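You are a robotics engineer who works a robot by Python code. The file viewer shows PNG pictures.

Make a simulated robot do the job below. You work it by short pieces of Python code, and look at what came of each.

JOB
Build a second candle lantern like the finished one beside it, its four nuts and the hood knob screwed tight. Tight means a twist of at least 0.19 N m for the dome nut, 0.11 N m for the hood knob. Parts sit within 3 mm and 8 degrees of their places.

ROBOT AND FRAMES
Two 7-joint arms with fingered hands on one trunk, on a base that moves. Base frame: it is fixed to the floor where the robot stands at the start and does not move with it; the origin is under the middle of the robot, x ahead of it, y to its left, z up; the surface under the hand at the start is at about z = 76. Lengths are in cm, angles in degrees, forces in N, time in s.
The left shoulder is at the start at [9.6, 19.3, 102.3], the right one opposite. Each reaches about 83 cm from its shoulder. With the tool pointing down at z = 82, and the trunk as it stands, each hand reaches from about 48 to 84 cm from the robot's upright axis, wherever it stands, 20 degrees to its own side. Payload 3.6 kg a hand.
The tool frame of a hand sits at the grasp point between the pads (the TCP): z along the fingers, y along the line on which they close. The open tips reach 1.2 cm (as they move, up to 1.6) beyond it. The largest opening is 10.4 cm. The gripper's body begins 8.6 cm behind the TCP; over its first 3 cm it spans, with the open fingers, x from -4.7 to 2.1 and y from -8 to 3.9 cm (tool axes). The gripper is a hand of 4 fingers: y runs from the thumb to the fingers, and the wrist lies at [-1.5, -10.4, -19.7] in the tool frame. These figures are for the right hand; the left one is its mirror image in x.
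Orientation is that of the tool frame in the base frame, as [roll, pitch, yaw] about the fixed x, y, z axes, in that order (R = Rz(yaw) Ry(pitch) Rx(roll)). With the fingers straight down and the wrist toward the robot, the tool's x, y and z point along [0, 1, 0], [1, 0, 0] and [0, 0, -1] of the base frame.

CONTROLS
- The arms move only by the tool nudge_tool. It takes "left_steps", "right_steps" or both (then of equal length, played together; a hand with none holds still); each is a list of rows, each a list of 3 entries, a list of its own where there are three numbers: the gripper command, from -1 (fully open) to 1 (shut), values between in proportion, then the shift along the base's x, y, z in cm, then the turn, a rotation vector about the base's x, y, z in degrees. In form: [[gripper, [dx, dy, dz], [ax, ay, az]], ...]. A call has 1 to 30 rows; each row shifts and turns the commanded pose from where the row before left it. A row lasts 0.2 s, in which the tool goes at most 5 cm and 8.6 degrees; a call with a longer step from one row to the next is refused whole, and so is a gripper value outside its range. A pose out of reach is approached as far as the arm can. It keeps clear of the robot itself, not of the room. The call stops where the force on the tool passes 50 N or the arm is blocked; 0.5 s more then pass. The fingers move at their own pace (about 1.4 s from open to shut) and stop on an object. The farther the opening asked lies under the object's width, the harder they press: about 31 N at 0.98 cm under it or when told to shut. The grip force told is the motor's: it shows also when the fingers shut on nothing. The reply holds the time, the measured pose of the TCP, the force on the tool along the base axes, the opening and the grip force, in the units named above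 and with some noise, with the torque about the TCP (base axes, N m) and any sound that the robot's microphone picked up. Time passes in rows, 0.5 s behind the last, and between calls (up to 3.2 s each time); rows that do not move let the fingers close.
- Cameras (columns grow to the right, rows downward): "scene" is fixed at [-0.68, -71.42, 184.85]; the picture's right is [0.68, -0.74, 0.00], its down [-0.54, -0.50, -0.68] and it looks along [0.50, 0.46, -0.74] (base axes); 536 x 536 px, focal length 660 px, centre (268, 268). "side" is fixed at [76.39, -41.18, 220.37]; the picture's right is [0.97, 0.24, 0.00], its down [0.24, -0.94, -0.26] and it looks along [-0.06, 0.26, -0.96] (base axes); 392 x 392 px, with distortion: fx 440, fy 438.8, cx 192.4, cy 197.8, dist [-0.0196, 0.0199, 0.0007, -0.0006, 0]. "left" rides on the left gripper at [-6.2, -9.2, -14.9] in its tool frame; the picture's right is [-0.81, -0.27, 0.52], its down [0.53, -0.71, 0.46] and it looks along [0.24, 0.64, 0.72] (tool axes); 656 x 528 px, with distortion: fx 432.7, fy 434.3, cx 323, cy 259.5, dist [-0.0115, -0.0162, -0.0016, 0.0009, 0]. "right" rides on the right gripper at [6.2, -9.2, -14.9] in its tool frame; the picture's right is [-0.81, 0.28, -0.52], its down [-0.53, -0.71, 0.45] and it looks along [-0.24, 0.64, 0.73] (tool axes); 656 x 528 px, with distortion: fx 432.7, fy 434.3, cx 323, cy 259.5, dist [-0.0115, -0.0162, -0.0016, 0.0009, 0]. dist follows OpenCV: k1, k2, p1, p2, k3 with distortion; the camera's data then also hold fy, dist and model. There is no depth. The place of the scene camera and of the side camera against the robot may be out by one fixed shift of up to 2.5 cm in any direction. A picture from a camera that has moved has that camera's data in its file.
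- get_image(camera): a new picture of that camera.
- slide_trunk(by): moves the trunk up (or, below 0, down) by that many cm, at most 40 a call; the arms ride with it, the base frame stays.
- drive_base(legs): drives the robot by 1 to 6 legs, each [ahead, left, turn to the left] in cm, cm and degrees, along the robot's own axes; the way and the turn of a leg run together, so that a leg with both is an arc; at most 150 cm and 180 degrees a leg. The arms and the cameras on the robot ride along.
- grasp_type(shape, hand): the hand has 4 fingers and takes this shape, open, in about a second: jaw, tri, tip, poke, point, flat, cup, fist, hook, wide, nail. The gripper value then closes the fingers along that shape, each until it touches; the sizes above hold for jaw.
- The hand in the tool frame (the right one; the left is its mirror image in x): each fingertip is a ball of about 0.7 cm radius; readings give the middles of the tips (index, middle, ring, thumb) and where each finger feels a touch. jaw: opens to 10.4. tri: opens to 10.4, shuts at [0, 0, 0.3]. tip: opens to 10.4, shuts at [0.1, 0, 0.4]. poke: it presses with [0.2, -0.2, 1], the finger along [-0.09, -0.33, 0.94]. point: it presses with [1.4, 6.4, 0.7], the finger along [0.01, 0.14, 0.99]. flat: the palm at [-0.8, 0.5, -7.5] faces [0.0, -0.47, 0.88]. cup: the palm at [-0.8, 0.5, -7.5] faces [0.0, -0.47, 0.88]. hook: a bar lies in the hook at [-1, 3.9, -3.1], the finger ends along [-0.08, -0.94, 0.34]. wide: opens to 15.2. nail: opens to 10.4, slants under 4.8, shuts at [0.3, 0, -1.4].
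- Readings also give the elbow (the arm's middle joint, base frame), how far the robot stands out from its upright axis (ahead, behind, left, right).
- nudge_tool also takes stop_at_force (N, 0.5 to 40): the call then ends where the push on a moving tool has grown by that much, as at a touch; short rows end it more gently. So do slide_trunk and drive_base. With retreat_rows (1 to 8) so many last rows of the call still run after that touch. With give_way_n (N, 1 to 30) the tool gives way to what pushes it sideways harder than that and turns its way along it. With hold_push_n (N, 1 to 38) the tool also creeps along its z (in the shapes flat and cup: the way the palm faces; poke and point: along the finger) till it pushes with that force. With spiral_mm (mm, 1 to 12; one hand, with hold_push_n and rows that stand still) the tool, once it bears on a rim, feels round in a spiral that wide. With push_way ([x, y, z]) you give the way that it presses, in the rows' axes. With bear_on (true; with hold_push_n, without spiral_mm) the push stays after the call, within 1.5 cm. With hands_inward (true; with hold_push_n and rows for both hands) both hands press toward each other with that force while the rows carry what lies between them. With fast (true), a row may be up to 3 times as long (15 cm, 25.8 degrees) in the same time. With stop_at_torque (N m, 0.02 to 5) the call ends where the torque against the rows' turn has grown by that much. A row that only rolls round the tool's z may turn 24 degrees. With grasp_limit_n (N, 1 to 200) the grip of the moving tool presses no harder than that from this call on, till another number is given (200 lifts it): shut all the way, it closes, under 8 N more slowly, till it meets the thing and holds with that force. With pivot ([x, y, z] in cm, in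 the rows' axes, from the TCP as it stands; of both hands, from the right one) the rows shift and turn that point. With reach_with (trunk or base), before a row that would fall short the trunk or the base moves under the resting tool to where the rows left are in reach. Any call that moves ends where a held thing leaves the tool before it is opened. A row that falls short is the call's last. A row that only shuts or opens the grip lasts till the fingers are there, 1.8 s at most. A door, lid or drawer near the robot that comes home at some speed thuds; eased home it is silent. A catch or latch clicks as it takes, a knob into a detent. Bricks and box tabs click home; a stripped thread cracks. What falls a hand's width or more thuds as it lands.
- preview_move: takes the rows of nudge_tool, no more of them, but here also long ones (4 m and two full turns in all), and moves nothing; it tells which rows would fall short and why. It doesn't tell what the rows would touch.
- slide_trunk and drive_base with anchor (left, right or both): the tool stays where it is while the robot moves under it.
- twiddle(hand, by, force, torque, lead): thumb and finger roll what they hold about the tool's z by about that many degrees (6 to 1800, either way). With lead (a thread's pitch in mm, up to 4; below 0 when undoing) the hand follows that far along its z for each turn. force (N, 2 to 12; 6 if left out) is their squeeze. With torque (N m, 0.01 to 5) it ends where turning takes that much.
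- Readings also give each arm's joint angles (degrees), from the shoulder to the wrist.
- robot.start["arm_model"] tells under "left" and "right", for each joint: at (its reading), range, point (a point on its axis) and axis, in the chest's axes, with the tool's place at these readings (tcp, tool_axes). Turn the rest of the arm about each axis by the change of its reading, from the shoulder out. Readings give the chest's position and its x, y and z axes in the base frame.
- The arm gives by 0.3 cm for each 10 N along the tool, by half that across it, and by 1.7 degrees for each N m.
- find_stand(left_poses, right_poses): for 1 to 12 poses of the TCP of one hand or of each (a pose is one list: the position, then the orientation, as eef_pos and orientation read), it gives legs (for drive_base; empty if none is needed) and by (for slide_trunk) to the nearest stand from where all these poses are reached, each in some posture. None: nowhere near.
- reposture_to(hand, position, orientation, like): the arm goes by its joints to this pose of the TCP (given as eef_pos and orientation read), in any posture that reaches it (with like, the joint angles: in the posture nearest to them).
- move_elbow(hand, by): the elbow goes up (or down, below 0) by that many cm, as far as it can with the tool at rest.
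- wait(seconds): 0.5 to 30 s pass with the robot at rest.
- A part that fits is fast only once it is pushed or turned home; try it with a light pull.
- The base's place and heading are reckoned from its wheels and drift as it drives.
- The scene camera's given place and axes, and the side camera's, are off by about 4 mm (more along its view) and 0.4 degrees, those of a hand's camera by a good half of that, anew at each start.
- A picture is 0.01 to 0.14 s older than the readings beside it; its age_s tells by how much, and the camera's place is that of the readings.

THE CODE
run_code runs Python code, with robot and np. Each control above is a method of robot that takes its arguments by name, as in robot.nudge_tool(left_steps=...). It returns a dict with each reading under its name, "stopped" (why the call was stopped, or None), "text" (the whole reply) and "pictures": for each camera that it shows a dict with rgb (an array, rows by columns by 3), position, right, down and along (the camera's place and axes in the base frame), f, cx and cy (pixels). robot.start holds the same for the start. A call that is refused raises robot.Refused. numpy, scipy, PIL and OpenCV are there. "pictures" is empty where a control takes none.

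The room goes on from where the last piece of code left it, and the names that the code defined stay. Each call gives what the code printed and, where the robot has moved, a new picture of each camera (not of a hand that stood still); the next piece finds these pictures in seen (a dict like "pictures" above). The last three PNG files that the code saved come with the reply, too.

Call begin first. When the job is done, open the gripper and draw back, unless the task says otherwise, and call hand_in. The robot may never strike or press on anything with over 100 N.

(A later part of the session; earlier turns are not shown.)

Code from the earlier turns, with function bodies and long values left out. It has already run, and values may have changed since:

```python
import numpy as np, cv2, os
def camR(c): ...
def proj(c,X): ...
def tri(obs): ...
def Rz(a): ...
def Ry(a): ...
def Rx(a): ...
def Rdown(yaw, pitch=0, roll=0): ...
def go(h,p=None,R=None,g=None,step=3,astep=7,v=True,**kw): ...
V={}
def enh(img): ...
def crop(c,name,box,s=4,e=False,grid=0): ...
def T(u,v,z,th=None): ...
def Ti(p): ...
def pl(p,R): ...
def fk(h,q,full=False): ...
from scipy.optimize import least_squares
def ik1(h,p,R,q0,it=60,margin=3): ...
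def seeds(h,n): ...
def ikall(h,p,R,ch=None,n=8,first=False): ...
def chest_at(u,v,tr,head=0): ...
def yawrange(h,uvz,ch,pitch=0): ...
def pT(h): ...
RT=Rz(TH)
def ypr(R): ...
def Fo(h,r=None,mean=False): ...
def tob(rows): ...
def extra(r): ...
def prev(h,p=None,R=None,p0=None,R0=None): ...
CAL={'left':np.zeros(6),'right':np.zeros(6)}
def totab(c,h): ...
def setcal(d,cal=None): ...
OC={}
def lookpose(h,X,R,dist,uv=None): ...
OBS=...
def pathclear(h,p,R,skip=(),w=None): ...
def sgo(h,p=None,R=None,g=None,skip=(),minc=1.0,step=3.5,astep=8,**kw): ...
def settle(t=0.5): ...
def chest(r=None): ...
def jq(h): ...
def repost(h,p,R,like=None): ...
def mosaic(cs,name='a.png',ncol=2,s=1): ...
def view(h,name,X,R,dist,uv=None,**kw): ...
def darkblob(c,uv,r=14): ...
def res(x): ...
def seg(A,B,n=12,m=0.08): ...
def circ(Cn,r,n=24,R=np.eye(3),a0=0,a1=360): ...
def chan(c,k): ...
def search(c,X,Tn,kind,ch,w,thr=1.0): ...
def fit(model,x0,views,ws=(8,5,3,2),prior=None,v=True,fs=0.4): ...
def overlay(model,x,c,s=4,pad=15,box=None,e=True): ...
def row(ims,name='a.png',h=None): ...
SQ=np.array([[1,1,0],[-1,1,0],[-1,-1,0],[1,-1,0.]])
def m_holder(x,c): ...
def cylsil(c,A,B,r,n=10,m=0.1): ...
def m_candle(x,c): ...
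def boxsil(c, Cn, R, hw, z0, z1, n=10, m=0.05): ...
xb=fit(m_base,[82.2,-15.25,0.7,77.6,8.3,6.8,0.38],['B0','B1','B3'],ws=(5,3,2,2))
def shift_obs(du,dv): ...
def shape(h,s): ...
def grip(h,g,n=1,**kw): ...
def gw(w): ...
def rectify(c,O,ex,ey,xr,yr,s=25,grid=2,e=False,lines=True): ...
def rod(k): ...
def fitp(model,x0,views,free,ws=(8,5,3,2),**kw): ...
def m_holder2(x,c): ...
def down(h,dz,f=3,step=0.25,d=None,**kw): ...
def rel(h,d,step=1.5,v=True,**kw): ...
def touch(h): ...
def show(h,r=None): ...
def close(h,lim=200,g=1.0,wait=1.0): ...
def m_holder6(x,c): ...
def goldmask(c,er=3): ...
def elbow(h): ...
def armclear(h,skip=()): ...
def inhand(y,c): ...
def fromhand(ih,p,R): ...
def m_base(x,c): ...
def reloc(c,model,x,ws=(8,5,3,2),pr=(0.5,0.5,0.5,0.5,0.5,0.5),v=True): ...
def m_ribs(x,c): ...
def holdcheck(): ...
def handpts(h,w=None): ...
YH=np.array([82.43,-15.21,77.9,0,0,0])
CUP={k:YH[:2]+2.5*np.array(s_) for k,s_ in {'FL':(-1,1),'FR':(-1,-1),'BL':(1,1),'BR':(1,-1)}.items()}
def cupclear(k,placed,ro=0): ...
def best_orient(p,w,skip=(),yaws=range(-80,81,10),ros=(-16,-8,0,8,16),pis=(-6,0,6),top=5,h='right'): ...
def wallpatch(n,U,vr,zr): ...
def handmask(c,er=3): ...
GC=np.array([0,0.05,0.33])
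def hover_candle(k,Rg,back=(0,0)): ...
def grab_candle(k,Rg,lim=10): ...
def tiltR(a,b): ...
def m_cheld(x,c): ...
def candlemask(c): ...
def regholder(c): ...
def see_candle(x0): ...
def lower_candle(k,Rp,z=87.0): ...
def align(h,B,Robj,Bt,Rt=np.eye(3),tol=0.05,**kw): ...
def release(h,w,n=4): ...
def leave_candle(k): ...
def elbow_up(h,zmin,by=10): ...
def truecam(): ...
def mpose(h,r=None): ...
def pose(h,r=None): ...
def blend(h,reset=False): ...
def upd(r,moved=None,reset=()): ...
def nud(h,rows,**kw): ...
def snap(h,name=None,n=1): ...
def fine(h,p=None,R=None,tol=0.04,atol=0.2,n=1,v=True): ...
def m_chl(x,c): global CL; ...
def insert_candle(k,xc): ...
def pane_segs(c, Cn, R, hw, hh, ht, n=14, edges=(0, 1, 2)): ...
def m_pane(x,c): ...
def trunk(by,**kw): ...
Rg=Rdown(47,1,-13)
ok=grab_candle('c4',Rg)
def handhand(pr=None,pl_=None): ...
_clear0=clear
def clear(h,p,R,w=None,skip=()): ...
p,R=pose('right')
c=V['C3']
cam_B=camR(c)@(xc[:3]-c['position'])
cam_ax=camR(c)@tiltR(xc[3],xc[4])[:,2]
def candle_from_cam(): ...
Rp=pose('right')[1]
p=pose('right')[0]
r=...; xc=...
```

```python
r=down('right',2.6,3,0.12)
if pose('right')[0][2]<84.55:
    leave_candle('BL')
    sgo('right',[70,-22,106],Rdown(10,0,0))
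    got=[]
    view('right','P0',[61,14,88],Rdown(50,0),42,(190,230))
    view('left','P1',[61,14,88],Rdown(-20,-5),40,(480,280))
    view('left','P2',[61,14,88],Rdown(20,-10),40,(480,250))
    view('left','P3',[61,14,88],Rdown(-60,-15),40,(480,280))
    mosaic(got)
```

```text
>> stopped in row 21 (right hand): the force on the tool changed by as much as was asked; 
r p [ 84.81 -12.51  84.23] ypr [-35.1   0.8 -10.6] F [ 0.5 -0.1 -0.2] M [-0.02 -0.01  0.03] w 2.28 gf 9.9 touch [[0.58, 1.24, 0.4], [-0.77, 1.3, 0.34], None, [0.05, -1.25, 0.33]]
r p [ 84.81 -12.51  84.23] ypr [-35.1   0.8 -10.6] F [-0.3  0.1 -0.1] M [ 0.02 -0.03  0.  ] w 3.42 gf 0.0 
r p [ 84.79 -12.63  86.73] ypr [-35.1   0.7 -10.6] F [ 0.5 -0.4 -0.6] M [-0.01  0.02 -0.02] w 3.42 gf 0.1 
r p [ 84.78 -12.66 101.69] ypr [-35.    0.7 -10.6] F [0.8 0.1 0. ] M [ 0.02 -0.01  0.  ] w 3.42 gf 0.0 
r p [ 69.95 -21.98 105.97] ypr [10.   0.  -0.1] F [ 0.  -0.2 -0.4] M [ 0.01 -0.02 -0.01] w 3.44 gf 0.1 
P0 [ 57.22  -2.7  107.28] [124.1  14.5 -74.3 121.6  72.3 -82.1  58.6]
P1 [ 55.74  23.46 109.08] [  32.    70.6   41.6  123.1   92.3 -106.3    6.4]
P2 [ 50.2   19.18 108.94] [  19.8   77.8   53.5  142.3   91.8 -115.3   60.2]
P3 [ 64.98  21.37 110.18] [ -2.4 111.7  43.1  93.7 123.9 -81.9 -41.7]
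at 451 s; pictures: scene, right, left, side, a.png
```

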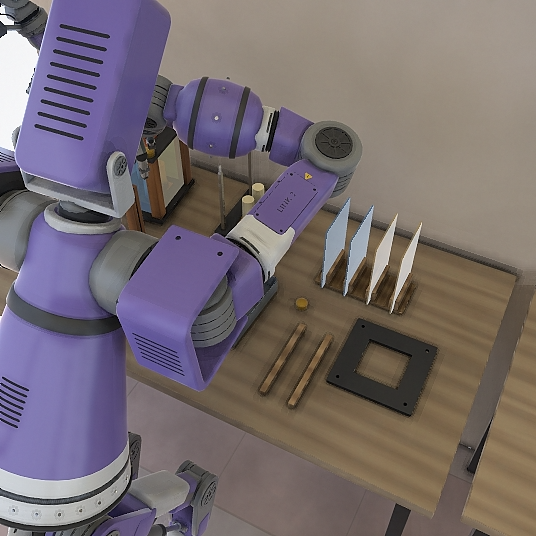

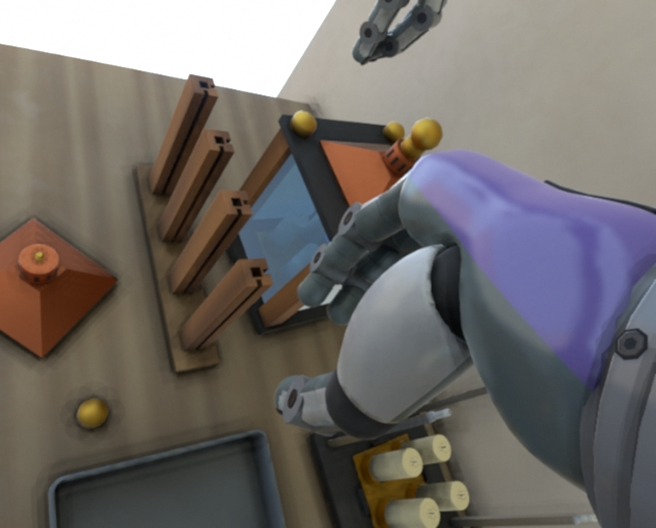

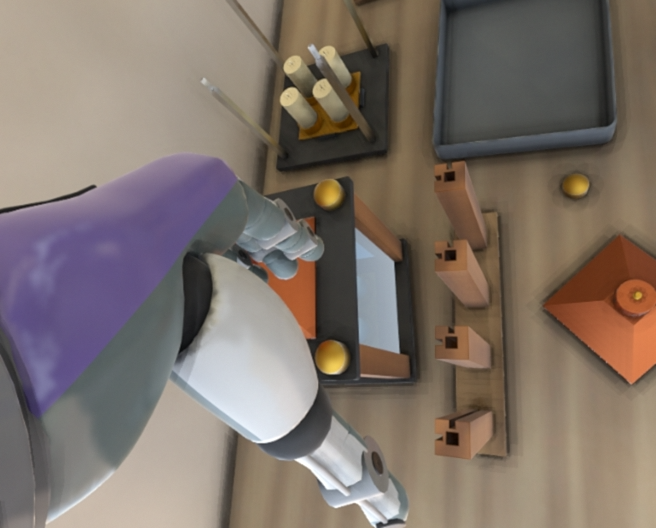

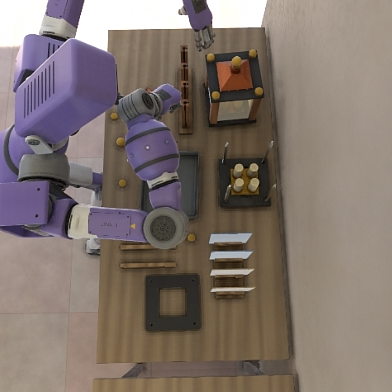

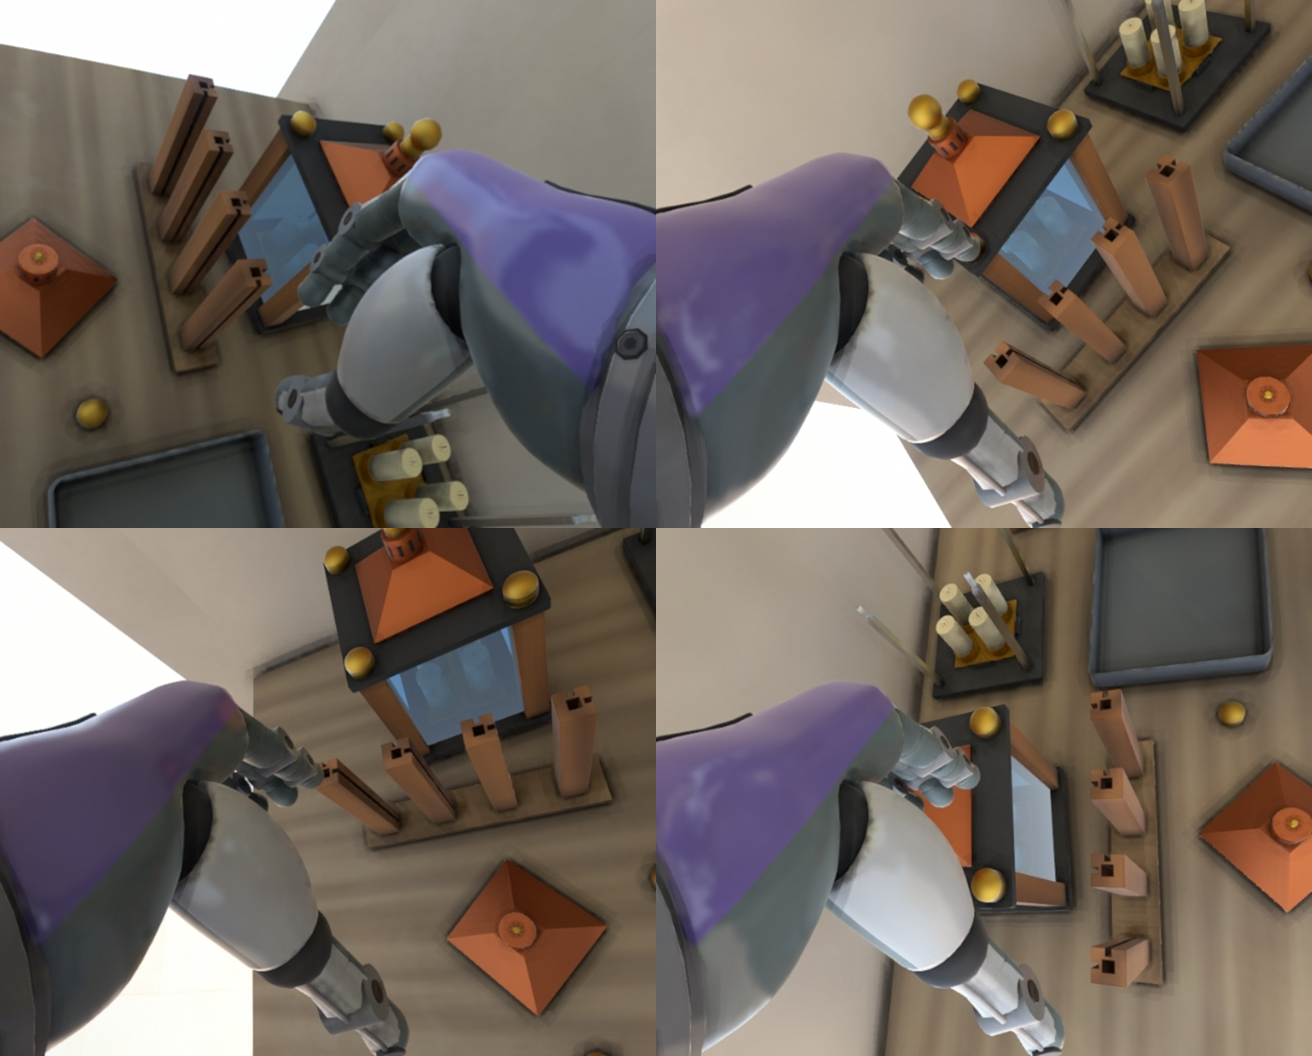

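```python
print(elbow('left'),elbow('right'))
hp={0:[('P0',(256,271)),('P1',(510,171)),('P2',(573,178)),('P3',(450,176))],3:[('P0',(203,84)),('P1',(346,359)),('P3',(452,438))]}
for k,o in hp.items(): print(k,*tri([(V[n],uv) for n,uv in o]))
row([rectify(n,[0,0,94.0],[0,-1,0],[-1,0,0],(-28,0),(-64,-57),45,1,True,False) for n in('P3',)],'a.png')
```

```text
[ 36.34  32.78 126.6 ] [ 58.52 -39.26 120.5 ]
0 [62.75  6.59 94.41] [array([-2.1, -0.8]), array([ 2. , -0.1]), array([ 1.2, -2.9]), array([-1.3,  1.5])]
3 [62.66 25.88 94.73] [array([0.9, 0. ]), array([0.4, 0.6]), array([0.4, 0. ])]
at 451 s; pictures: a.png
```

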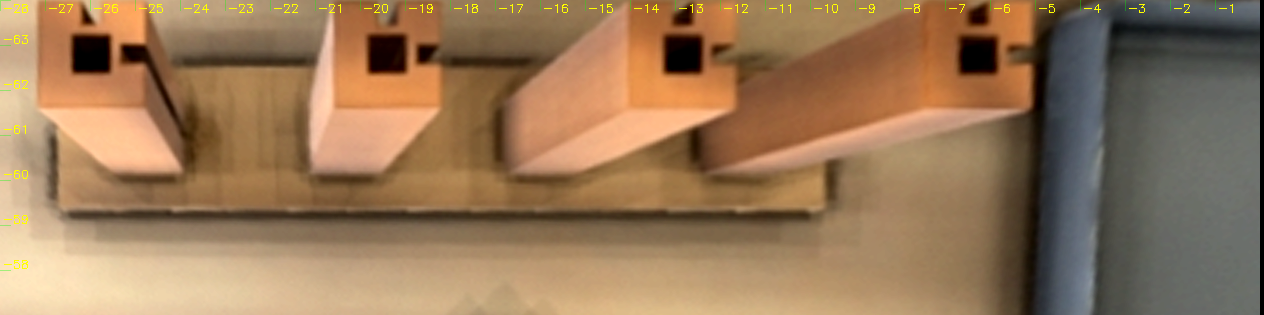

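```python
PL=17.0; PW=1.2
def post_segs(c,Tp,R,L=None,hw=None,top=True,bottom=False,n=16,zr=(0.03,0.97),xr=None):
    L=L or PL; hw=hw or PW; Tp=np.array(Tp,float); cp=np.array(c['position']); out=[]
    Tr,Rr=xr if xr is not None else (Tp,R)
    vis=[(cp-Tr)@(Rr@((SQ[i]+SQ[(i+1)%4])/2))>hw for i in range(4)]
    Q=Tp+SQ@R.T*hw; dn=-R[:,2]*L
    for i in range(4):
        if vis[i]!=vis[i-1]: out.append((seg(Q[i]+dn*zr[0],Q[i]+dn*zr[1],n,0),'edge','rgb'))
    if top:
        Hq=Tp+SQ@R.T*0.43
        for i in range(4):
            out.append((seg(Hq[i],Hq[(i+1)%4],3,0.3),'edge','rgb'))
            if not vis[i]:
                A,B=Q[i],Q[(i+1)%4]; out.append((seg(A,A+(B-A)*0.35,2,0.3),'edge','rgb')); out.append((seg(B+(A-B)*0.35,B,2,0.3),'edge','rgb'))
    if bottom:
        for i in range(4):
            if vis[i]: out.append((seg(Q[i]+dn,Q[(i+1)%4]+dn,6,0.12),'edge','rgb'))
    return out
def m_stand(x,c):
    xr=c.get('xref',x); out=[]
    for i in range(4):
        f=lambda x:(np.array([x[0],x[1],x[3]])+Rz(x[2])@np.array([0,x[4]*i,0]),Rz(x[2]))
        out+=post_segs(c,*f(x),hw=x[5],zr=(0.03,0.85),xr=f(xr))
    return out
XS=np.array([62.75,6.5,0.4,94.5,6.5,1.2])
for n in('P1','P2','P3'): fit(m_stand,XS,[n],ws=(5,3,2))
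XS=fit(m_stand,XS,['P0'],ws=(5,3,2),prior=[1,1,1,.3,.1,.1])
XA=fit(m_stand,XS,['P0','P1','P2','P3'],ws=(5,3,2))
row([overlay(m_stand,XA,n,2) for n in('P0','P1','P3')],h=520)
def canreach(h,p,R,tr):
    ch=chest_at(20.56,-14.63,tr); ch=(RT.T@ch[0],RT.T@ch[1]); return len(ikall(h,np.array(p,float),R,ch,6,True))
for tr in(15,22,28):
    print('trunk',tr)
    for k in('BL','BR','FL','FR'):
        print('  ',k,'R yaw0',[canreach('right',np.r_[rod(k),z],Rdown(0),tr) for z in(114,93.5)],'R yaw90',[canreach('right',np.r_[rod(k),z],Rdown(90,0,-15 if k[0]=='B' else 0),tr) for z in(114,93.5)])
    for i in range(4): print('   post',i,'R',[[canreach('right',[62.7,6.5+6.5*i,z],Rdown(y),tr) for z in(93.5,100)] for y in(0,90)],'L',[[canreach('left',[62.7,6.5+6.5*i,z],Rdown(y),tr) for z in(93.5,100)] for y in(-90,0,90)])
```

```text
fit [63.67  5.92 -0.01 92.84  6.83  1.24] n 211 med 0.17 inl 0.95
fit [63.8   6.35  0.11 92.39  6.89  1.25] n 200 med 0.25 inl 0.96
fit [62.9   5.96 -0.07 93.35  6.7   1.23] n 207 med 0.12 inl 0.96
fit [64.01  7.4   0.24 92.28  7.05  1.28] n 214 med 0.26 inl 0.95
fit [64.03  7.42  0.2  92.25  7.04  1.28] n 572 med 0.54 inl 0.7
trunk 15
   BL R yaw0 [1, 1] R yaw90 [0, 1]
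   BR R yaw0 [1, 1] R yaw90 [0, 1]
   FL R yaw0 [1, 1] R yaw90 [1, 1]
   FR R yaw0 [1, 1] R yaw90 [1, 1]
   post 0 R [[1, 1], [1, 1]] L [[1, 1], [0, 0], [1, 1]]
   post 1 R [[0, 0], [1, 1]] L [[1, 1], [1, 1], [1, 1]]
   post 2 R [[0, 0], [0, 0]] L [[1, 1], [1, 1], [1, 1]]
   post 3 R [[0, 0], [0, 0]] L [[1, 1], [1, 1], [1, 1]]
trunk 22
   BL R yaw0 [1, 1] R yaw90 [0, 0]
   BR R yaw0 [1, 1] R yaw90 [0, 0]
   FL R yaw0 [1, 1] R yaw90 [1, 1]
   FR R yaw0 [1, 1] R yaw90 [1, 1]
   post 0 R [[1, 1], [1, 1]] L [[1, 1], [1, 1], [1, 1]]
   post 1 R [[0, 0], [1, 1]] L [[1, 1], [1, 1], [1, 1]]
   post 2 R [[0, 0], [0, 0]] L [[1, 1], [1, 1], [1, 1]]
   post 3 R [[0, 0], [0, 0]] L [[1, 1], [1, 1], [1, 1]]
trunk 28
   BL R yaw0 [1, 0] R yaw90 [0, 0]
   BR R yaw0 [1, 1] R yaw90 [0, 0]
   FL R yaw0 [1, 1] R yaw90 [1, 1]
   FR R yaw0 [1, 1] R yaw90 [1, 1]
   post 0 R [[1, 1], [1, 1]] L [[1, 1], [1, 1], [1, 1]]
   post 1 R [[0, 0], [1, 1]] L [[1, 1], [1, 1], [1, 1]]
   post 2 R [[0, 0], [0, 0]] L [[1, 1], [1, 1], [1, 1]]
   post 3 R [[0, 0], [0, 0]] L [[1, 1], [1, 1], [1, 1]]
at 451 s; pictures: a.png
```

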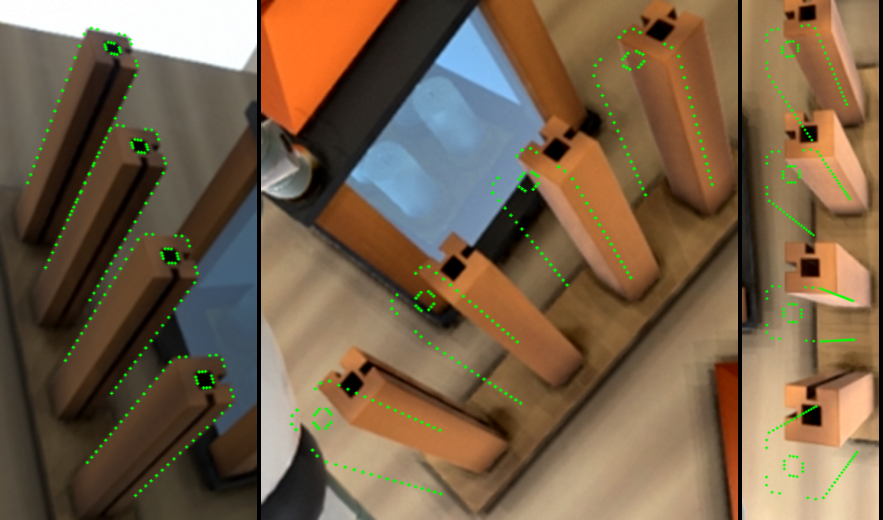

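```python
XA=fit(m_stand,[62.75,6.45,0.2,94.5,6.5,1.2],['P0','P1','P2','P3'],ws=(5,4,3,2))
def jointcal(h,items,x0,ws=(4,3,2),pr=(0.3,0.3,0.5,0.4,0.4,0.4)):
    # items: (view, model(x,c)); every view gets a small own error
    x=np.array(x0,float); cal=CAL[h].copy(); nx=len(x); own=np.zeros((len(items),6))
    def cam(c,cal,o): return setcal({k:c[k] for k in('p0','R0','h','f','cx','cy','fy','dist')},(cal if c['h']==h else CAL[c['h']])+o)
    for w in ws:
        M=[]
        for (n,m),o in zip(items,own):
            c=V[n]; setcal(c,(cal if c['h']==h else CAL[c['h']])+o); g=[search(c,X,Tn,k,ch,w) for (X,Tn),k,ch in m(x,c)]
            M.append([np.concatenate([a[k] for a in g]) for k in range(3)]+[dict(position=c['position'].copy())])
        xr=x.copy()
        def res(y):
            out=[]; ow=y[6+nx:].reshape(-1,6)
            for (n,m),(mm,nr,ok,cp),o in zip(items,M,ow):
                d=cam(V[n],y[:6],o); e=dict(d); e['position']=cp['position']; e['xref']=xr
                X=np.vstack([a[0][0] for a in m(y[6:6+nx],e)]); r_=((proj(d,X)-mm)*nr).sum(1)[ok]; out.append(0.4*np.sign(r_)*np.sqrt(np.log1p((r_/0.4)**2)))
            return np.concatenate(out+[y[:6]/np.array(pr)*1.0,(ow/np.array([.07,.07,.07,.08,.08,.08])*1.0).ravel()])
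        s=least_squares(res,np.r_[cal,x,own.ravel()],max_nfev=15); cal=s.x[:6]; x=s.x[6:6+nx]; own=s.x[6+nx:].reshape(-1,6)
    print('cal',cal.round(2),'x',x.round(3),'med',np.median(np.abs(s.fun)).round(2)); print(own.round(2)); return cal,x
mb=lambda x,c:m_base(xb,c); mbs=lambda x,c:m_base(xb,c)+m_stand(x,c)
for n in('LB0','LB1','P0','P1','P2','P3'): V[n].pop('mask',None)
cal,XS=jointcal('left',[('P0',mbs),('P1',mbs),('P2',m_stand),('P3',mbs),('LB0',mb),('LB1',mb)],XA)
row([overlay(m_stand,XS,n,2) for n in('P0','P1','P3')],h=520)
```

```text
fit [62.73  6.65  0.07 94.5   6.46  1.17] n 787 med 0.47 inl 0.79
cal [-0.09 -0.39  0.12 -0.04  0.03  0.06] x [62.76  6.36  0.01 94.19  6.55  1.19] med 0.21
[[-0.07  0.11  0.02  0.14 -0.02 -0.06]
 [ 0.06 -0.02 -0.06 -0.04 -0.08 -0.05]
 [ 0.03  0.01 -0.07 -0.02 -0.08  0.  ]
 [-0.05 -0.02  0.02  0.02  0.08  0.08]
 [-0.04 -0.01  0.06  0.01  0.06  0.01]
 [-0.01  0.02  0.05  0.03  0.02 -0.03]]
at 451 s; pictures: a.png
```

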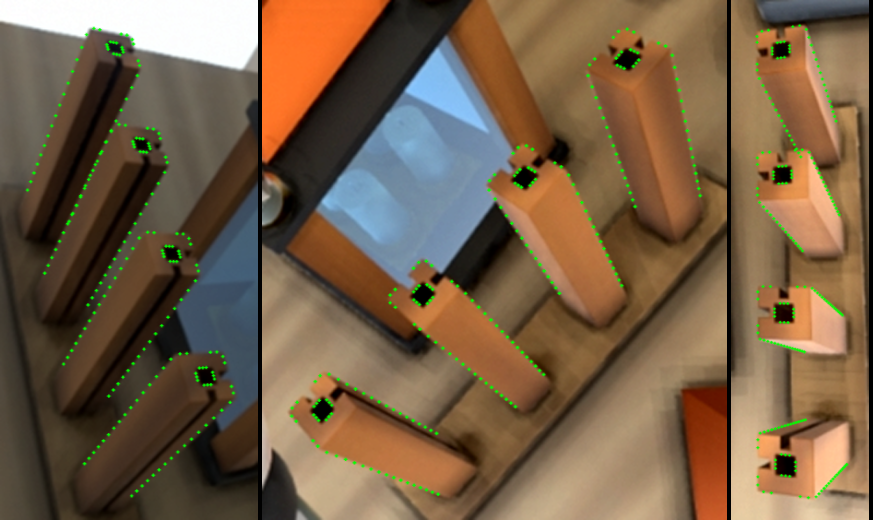

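```python
CAL['left']=cal.copy()
OBS.pop('posts',None); PS={i:np.array([XS[0],XS[1]+XS[4]*i,XS[3]]) for i in range(4)}
for i,q in PS.items(): OBS[f'p{i}']=(q[0]-1.2,q[0]+1.2,q[1]-1.2,q[1]+1.2,76,94.3)
OBS['fin']=(69.8,88.5,5.6,24.5,76,97.4); OBS['finknob']=(76.8,80.6,13.2,17,76,105.5)
got=[]
view('left','Q0',[62.7,6.4,84],Rdown(-25,5),52,(480,260))
def m_post1(x,c,L=None,top=True,bottom=False,zr=(0.03,0.85)):
    f=lambda x:(np.array(x[:3]),tiltR(x[4],x[5])@Rz(x[3]))
    return post_segs(c,*f(x),L=L,top=top,bottom=bottom,zr=zr,xr=f(c.get('xref',x)))
def woodmask(c,d=6):
    f=c['rgb'].astype(float); hand=(f[...,2]>0.9*f[...,0])&(f.mean(2)>45)&(f[...,2]>f[...,1]*0.97)
    return c
def thumbmask(c):
    m=np.zeros(c['rgb'].shape[:2],np.uint8)
    poly=np.array([(656,140),(410,145),(340,200),(300,255),(288,300),(305,318),(330,325),(330,368),(300,372),(268,385),(268,425),(330,445),(400,445),(480,380),(560,470),(656,528)])
    if c['h']=='left': poly[:,0]=646-poly[:,0]; poly[poly[:,0]<0,0]=0
    cv2.fillPoly(m,[poly],1); c['mask']=m>0; return c
GP=np.array([0,0.0,0.33])
def hover_post(h,i,Rg,q=None):
    q=PS[i] if q is None else q; x=np.r_[q,0,0,0]
    sgo(h,np.r_[q[:2],101]-Rg@GP,Rg,g=gw(3.5),step=2.5); settle(); thumbmask(snap(h,'C0',2))
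    x=fitp(m_post1,x,['C0'],[0,1,3],ws=(8,5,3,2))
    sgo(h,np.r_[x[:2],96.4]-Rg@GP,Rg,step=1.5,skip=(f'p{i}',),minc=0.3); settle(); thumbmask(snap(h,'C1',2))
    x=fitp(m_post1,x,['C1'],[0,1,3],ws=(8,5,3,2))
    row([overlay(m_post1,x,n,3,30) for n in('C0','C1')],h=400); return x
Rg=Rdown(90)
sgo('right',[62,2,104],Rg,g=gw(3.5))
xp=hover_post('right',0,Rg); print(jq('right'),armclear('right'),handhand())
```

```text
Q0 [ 48.21  22.59 112.22] [  14.8   63.5   75.   130.7  106.9 -109.3    3.6]
r p [ 61.97   2.05 104.01] ypr [90.1 -0.   0. ] F [-0.7 -0.2  0. ] M [ 0.02 -0.04  0.05] w 3.48 gf 0.0 
r p [ 62.77   6.4  101.36] ypr [90. -0. -0.] F [-0.1 -0.5  0. ] M [-0.01  0.    0.01] w 3.48 gf 0.0 
Traceback (most recent call last):
  File "code19", line 47, in res
    X=np.vstack([a[0][0] for a in model(x,c)]); out.append(((proj(c,X)-m)*nr).sum(1)[ok]); del c['xref']
                                  ~~~~~^^^^^
  File "code28", line 10, in m
    x=x0.copy(); x[free]=y; return model(x,c)
                                   ~~~~~^^^^^
  File "code76", line 10, in m_post1
    return post_segs(c,*f(x),L=L,top=top,bottom=bottom,zr=zr,xr=f(c.get('xref',x)))
                                                                ~^^^^^^^^^^^^^^^^^
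  File "code76", line 9, in <lambda>
    f=lambda x:(np.array(x[:3]),tiltR(x[4],x[5])@Rz(x[3]))
                                      ~^^^
IndexError: index 4 is out of bounds for axis 0 with size 3
at 456 s; pictures: scene, right, left, side
```

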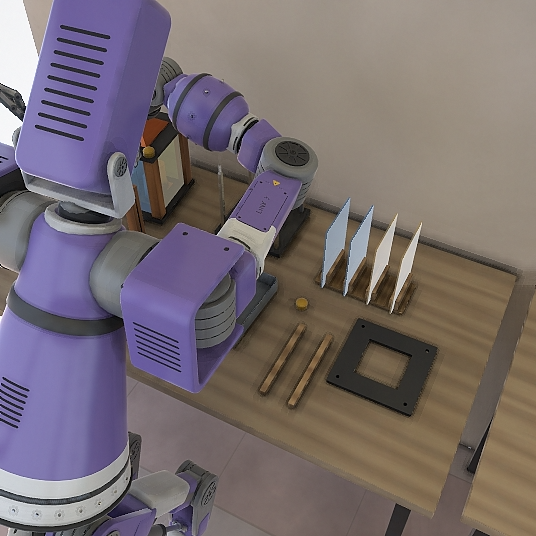

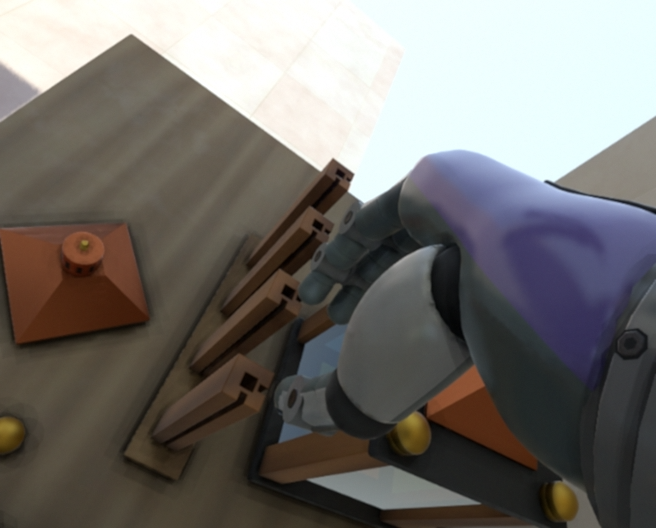

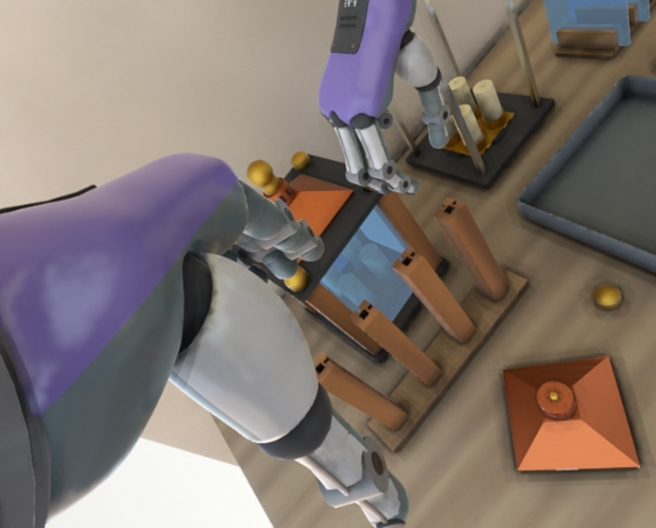

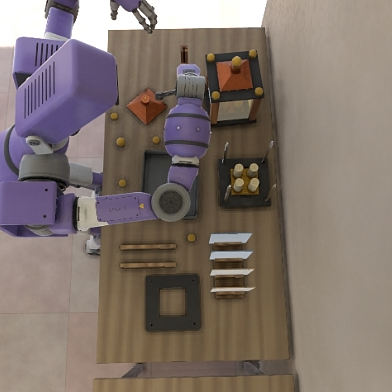

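```python
def fitp(model,x0,views,free,ws=(8,5,3,2),**kw):
    x0=np.array(x0,float)
    def full(y):
        x=x0.copy(); x[free]=y; return x
    def m(y,c):
        if 'xref' in c: c=dict(c); c['xref']=full(c['xref'])
        return model(full(y),c)
    return full(fit(m,x0[free],views,ws,**kw))
xp=hover_post('right',0,Rg); print(jq('right'),armclear('right'),handhand())
print(clear('right',np.r_[xp[:2],93.1]-Rg@GP,Rg,None,('p0',)))
```

```text
r p [ 62.77   6.35 101.31] ypr [90. -0.  0.] F [ 0.2 -0.6  0. ] M [-0.01  0.02  0.03] w 3.48 gf 0.1 
fit [62.89  6.54  0.88] n 52 med 0.22 inl 0.96
r p [62.89  6.53 96.78] ypr [90. -0.  0.] F [-0.5  0.5  0.9] M [-0.03  0.01  0.01] w 3.48 gf 0.0 
fit [62.81  6.59  0.33] n 47 med 0.19 inl 0.94
[109.9   1.4 -78.8  86.8  84.6 -63.6  -6.9] (15.3, 'panes') 13.6
(0.3, 'p1')
at 459 s; pictures: scene, right, side, a.png
```

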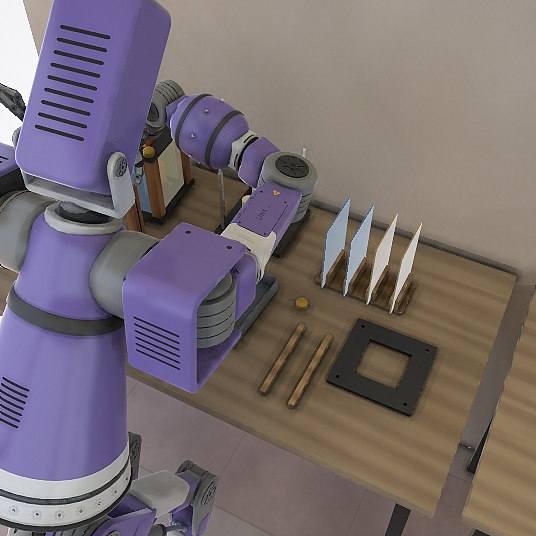

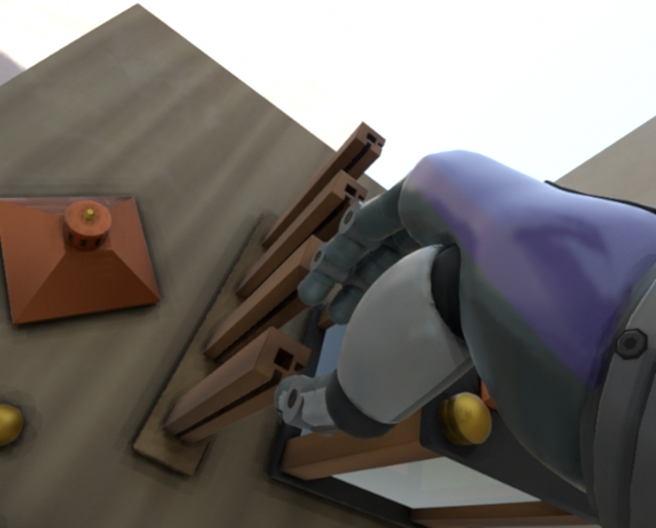

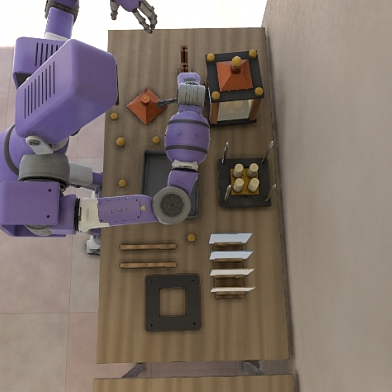

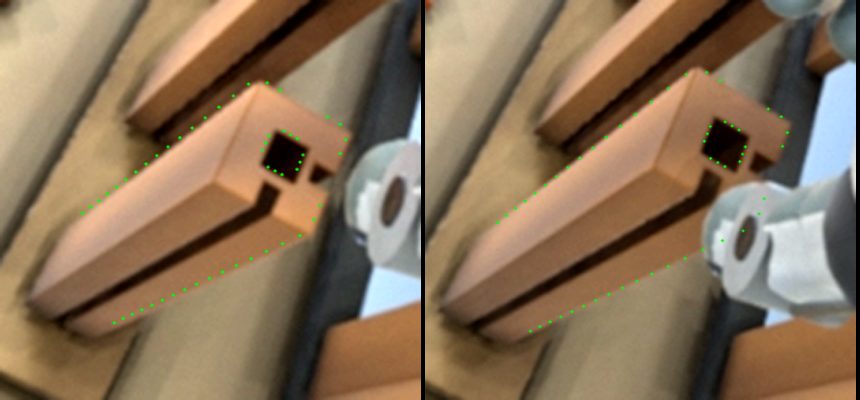

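```python
def grab_post(h,xp,Rg,lim=13,dz=1.1):
    fine(h,np.r_[xp[:2],95.8]-Rg@GP,Rg,v=False)
    r=go(h,np.r_[xp[:2],xp[2]-dz]-Rg@GP,Rg,step=0.3,stop_at_force=3)
    if r['stopped']: return False
    close(h,lim); r=down(h,4,5,0.3,d=[0,0,1]); return not r['stopped']
xp[1]=6.5
ok=grab_post('right',xp,Rg)
if ok:
    settle(); snap('left','Q1',2); r=down('right',4,4,0.4,d=[0,0,1]); settle(); show('right'); snap('left','Q2',2); snap('right','C2',2)
    row([crop(V['Q1'],None,(420,130,560,320),3,True),crop(V['Q2'],None,(420,130,560,320),3,True),crop(V['C2'],None,(110,290,380,500),2.7,True)])
```

```text
r p [62.8   6.48 93.41] ypr [90. -0.  0.] F [-0.5 -0.3 -0.3] M [0.02 0.01 0.02] w 3.48 gf 0.0 
r p [62.8   6.48 93.41] ypr [90. -0.  0.] F [-0.4 -0.   0.2] M [-0.01  0.    0.01] w 1.71 gf 12.5 touch [[0.85, 0.81, 0.44], [-0.89, 0.87, 0.35], None, [0.01, -1.52, 0.1]]
r p [62.84  6.47 97.45] ypr [90.  -0.1  0. ] F [ 0.7 -0.6 -0.2] M [ 0.03  0.   -0.02] w 1.71 gf 12.5 touch [[0.74, 0.79, 0.5], [-0.97, 0.95, 0.28], None, [-0.02, -1.41, 0.21]]
r p [ 62.84   6.5  101.46] ypr [90.  -0.1  0. ] F [ 0.3 -0.3 -0.3] M [-0.02 -0.01 -0.01] w 1.71 gf 13.2 touch [[0.76, 0.81, 0.41], [-0.86, 0.93, 0.27], None, [-0.02, -1.46, 0.28]]
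r p [ 62.84   6.5  101.46] ypr [90.  -0.1  0. ] F [ 0.   0.1 -0.5] M [-0.    0.02 -0.02] w 1.71 gf 13.4 touch [[0.81, 0.8, 0.27], [-0.87, 0.84, 0.33], None, [0.0, -1.39, 0.26]]
at 471 s; pictures: scene, right, side, a.png
```

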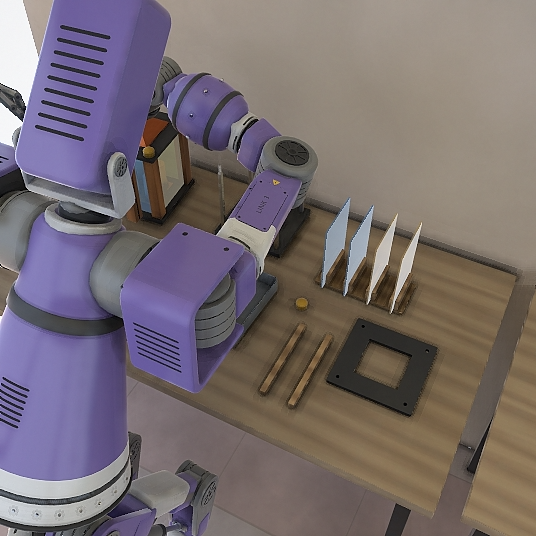

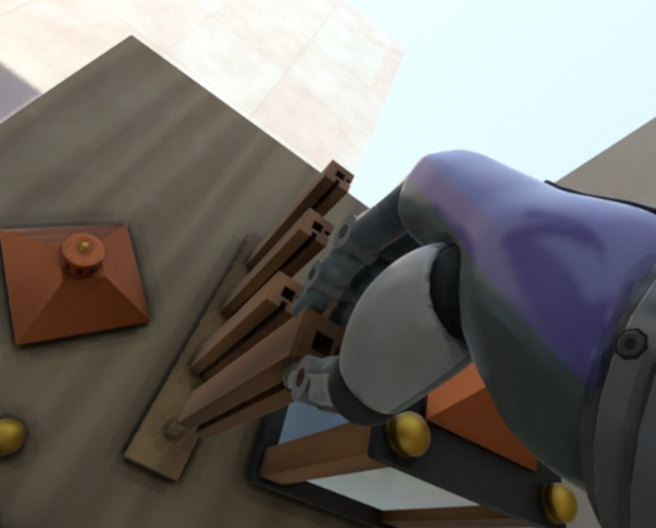

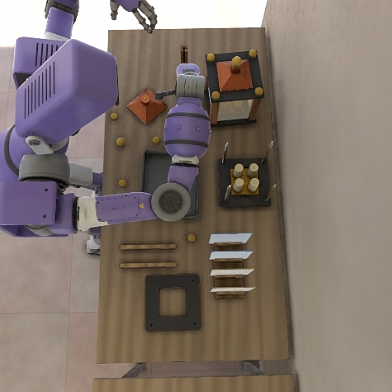

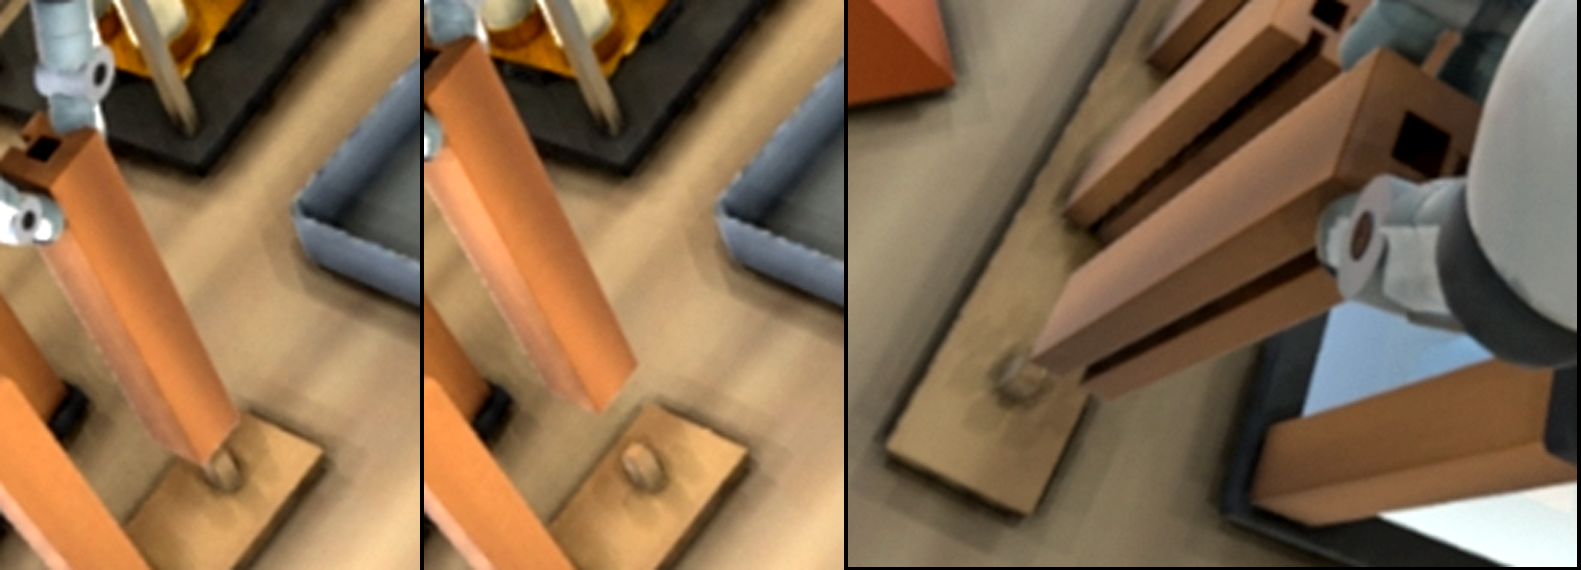

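```python
OBS.pop('p0')
sgo('right',[64,0,116.5],Rdown(80),step=2.5)
sgo('right',[76,-12,116.5],Rdown(25),step=2.5,astep=6)
sgo('right',[rod('BL')[0]-0.5,rod('BL')[1],115.5],Rdown(0.45),step=2,astep=6); print(jq('right'),elbow('right'))
got=[]
view('left','Q3',np.r_[rod('BL'),96],Rdown(-50,22),42,(450,250))
thumbmask(snap('right','C2',2))
mosaic(['Q3','C2'])
```

```text
r p [ 63.98  -0.03 116.51] ypr [80.   0.1 -0. ] F [ 0.9  0.3 -0.9] M [ 0.02  0.04 -0.02] w 1.71 gf 13.0 touch [[0.76, 0.78, 0.4], [-0.88, 0.94, 0.36], None, [-0.01, -1.37, 0.19]]
r p [ 76.03 -12.01 116.45] ypr [25. -0.  0.] F [ 0.9 -0.4  0. ] M [-0.02 -0.03 -0.01] w 1.68 gf 12.9 touch [[0.96, 0.84, 0.36], [-0.81, 0.82, 0.27], None, [-0.02, -1.37, 0.18]]
r p [ 88.55  -8.41 115.53] ypr [0.4 0.  0. ] F [-0.8  0.2 -0.1] M [-0.01  0.04  0.03] w 1.67 gf 13.0 touch [[0.92, 0.81, 0.41], [-0.9, 0.91, 0.33], None, [0.02, -1.41, 0.21]]
[136.6  -7.6 -81.4  34.1  70.3 -80.4  42. ] [ 56.66 -27.35 126.01]
Q3 FAIL [ 80.69  11.52 109.37] clearance (0.7, 'finknob') for [ 80.69  11.52 109.37]
Traceback (most recent call last):
  File "code79", line 9, in <module>
    mosaic(['Q3','C2'])
    ~~~~~~^^^^^^^^^^^^^
  File "code15", line 3, in mosaic
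    ims=[(V[c] if isinstance(c,str) else c) for c in cs]; ims=[i['rgb'] if isinstance(i,dict) else i for i in ims]
          ~^^^
KeyError: 'Q3'
at 477 s; pictures: scene, right, side
```

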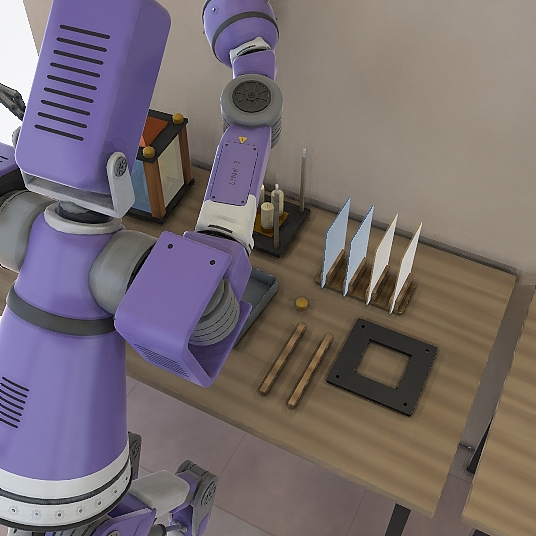

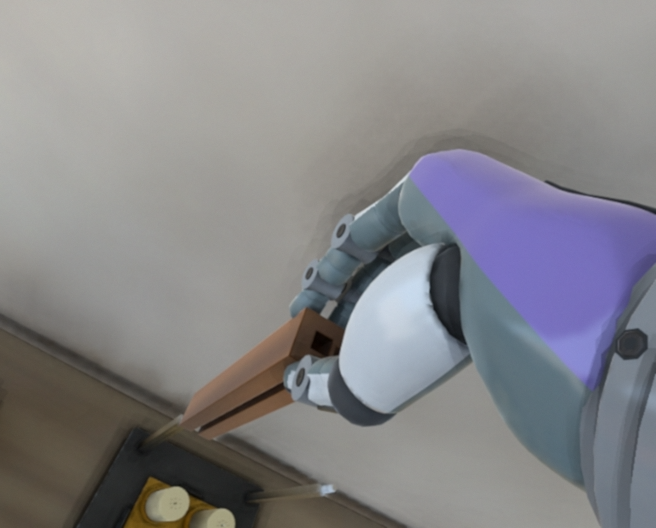

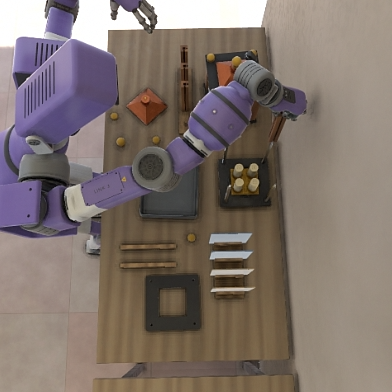

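```python
def findview(h,X,others,yaws,pitches,dists,uvs,minc=3.0,rolls=(0,),score=None):
    L=[]
    for y in yaws:
      for pi in pitches:
        for ro in rolls:
          for d in dists:
            for uv in uvs:
                R=Rdown(y,pi,ro); p=lookpose(h,X,R,d,uv); c=_clear0(h,p,R)[0]
                if c<minc: continue
                hh=min([handhand(pr=o,pl_=(p,R)) if h=='left' else handhand(pr=(p,R),pl_=o) for o in others]+[99])
                if hh<minc+1: continue
                cp=p+R@OC[h]; v=np.array(X)-cp; v/=np.linalg.norm(v)
                L.append(((score(v,d) if score else d+10*abs(v[2])),p,R,(y,pi,ro,d,uv,c,hh)))
    L.sort(key=lambda a:a[0]); return L
def goview(h,L,name,via=None,n=12):
    for s_,p,R,info in L[:n]:
        if pathclear(h,p,R)[0]<1.5: continue
        if prev(h,p,R).startswith('every row'):
            sgo(h,p,R); settle(); print(info,jq(h),elbow(h)); return snap(h,name,2)
    print('no view')
p,R=pose('right'); oth=[(p-[0,0,dz],R) for dz in(0,5,10,15,22)]
L=findview('left',np.r_[rod('BL'),96],oth,range(-60,1,10),(10,20,30,40),(36,40,44,48),[(450,230),(500,260),(430,180)])
print([l[3] for l in L[:5]])
sgo('left',[55,18,113],Rdown(-20,25))
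goview('left',L,'Q3',n=30)
thumbmask(snap('right','C2',2))
```

```text
[(-30, 20, 0, 36, (450, 230), 4.6, 4.1), (-30, 10, 0, 36, (430, 180), 4.0, 4.7), (-10, 40, 0, 40, (450, 230), 5.3, 5.5), (0, 40, 0, 40, (450, 230), 6.8, 6.1), (-30, 20, 0, 36, (500, 260), 3.6, 5.0)]
l p [ 54.98  18.   113.02] ypr [-20.1  24.9   0.1] F [ 0.4 -0.   0. ] M [ 0.04 -0.02 -0.03] w 10.38 gf 0.1 
l p [ 78.72   5.87 105.42] ypr [-29.9  20.   -0.1] F [-0.1  0.   1.1] M [-0.03  0.01  0.02] w 10.38 gf 0.0 
(-30, 20, 0, 36, (450, 230), 4.6, 4.1) [-13.1 122.8  34.9 109.5  88.6 -16.2  24.3] [ 41.53  29.66 128.56]
at 481 s; pictures: scene, left, side
```

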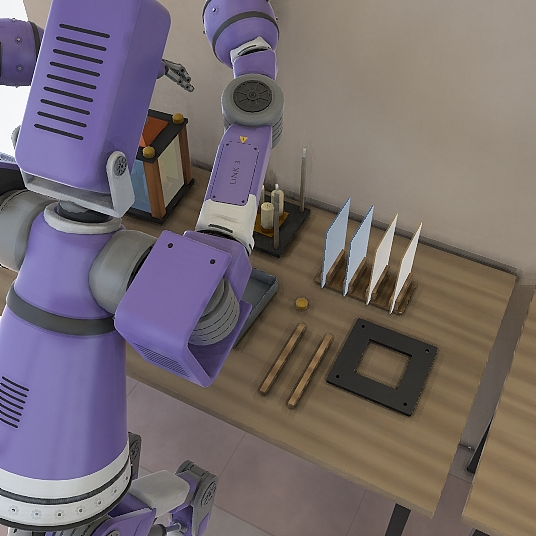

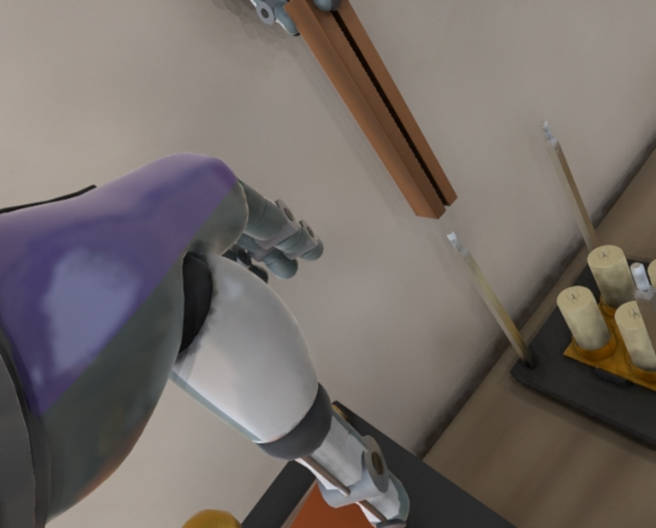

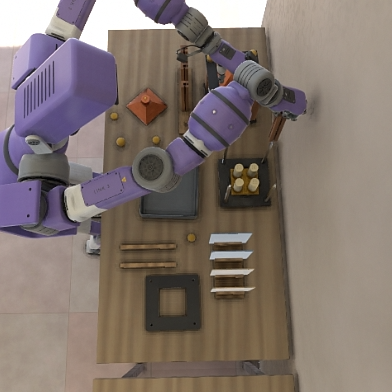

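```python
def m_postB(x,c):
    # x: bottom centre, yaw, lean u, lean v, length
    def f(x):
        R=tiltR(x[4],x[5])@Rz(x[3]); return np.array(x[:3])+R[:,2]*x[6],R
    return post_segs(c,*f(x),L=x[6],top=True,bottom=True,n=24,zr=(0.02,0.98),xr=f(c.get('xref',x)))
def orange(c,k=9):
    f=c['rgb'].astype(float); m=((f[...,0]>1.28*f[...,1])&(f[...,1]>1.1*f[...,2])&(f[...,2]>0.3*f[...,0])).astype(np.uint8)
    m=cv2.morphologyEx(m,cv2.MORPH_OPEN,np.ones((3,3),np.uint8)); return cv2.dilate(m,np.ones((k,k),np.uint8))>0
def m_tips(x,c):
    out=[]
    for k in('FL','FR','BL','BR'):
        q=rod(k)
        for s_ in cylsil(c,np.r_[q,95.3],np.r_[q,96.5],0.29,5,0.05): out.append((s_,'edge','rgb'))
    return out
def regbase(c,v=True,extra=None,pr=(.2,.2,.2,.15,.15,.15)):
    thumbmask(c); hm=c['mask'].copy(); c['mask']=hm|orange(c,7)
    m=(lambda x,cc:m_base(xb,cc)+m_tips(0,cc)+(extra(cc) if extra else []))
    reloc(c,m,0,ws=(5,3,2,2),pr=pr,v=False); c['mask']=hm
    if v: print('cal',c['h'],(c['cal']-CAL[c['h']]).round(2))
def see_post(x0,free=(0,1,2,3,4,5),name='a.png',reg=True):
    a=snap('right','C2',2); b=snap('left','Q3',2)
    for c in(a,b):
        if reg: regbase(c)
        c.pop('mask',None)
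    thumbmask(a if HOLD=='right' else b)
    x=fitp(m_postB,x0,[a,b],list(free),ws=(10,6,4,3,2))
    ims=[]
    for c in(a,b):
        uv=proj(c,x[:3])[0]; ims.append(overlay(lambda y,cc:m_postB(y,cc)+m_base(xb,cc)+m_tips(0,cc),x,c,5,box=[int(max(0,uv[0]-60)),int(max(0,uv[1]-45)),int(uv[0]+60),int(uv[1]+55)]))
    row(ims,name); return x
HOLD='right'
p,R=pose('right'); x0=np.r_[p+R@[0,-0.3,0.33]-[0,0,15.9],0.45,0,0,17.0]
xq=see_post(x0,range(7))
```

```text
cal right [-0.87  0.63  1.15  0.03 -0.    0.03]
cal left [-0.02  0.02 -0.04 -0.01 -0.04  0.3 ]
fit [88.22 -8.15 99.56 -1.87  1.57 -1.75 24.48] n 77 med 0.43 inl 0.9
at 481 s; pictures: a.png
```

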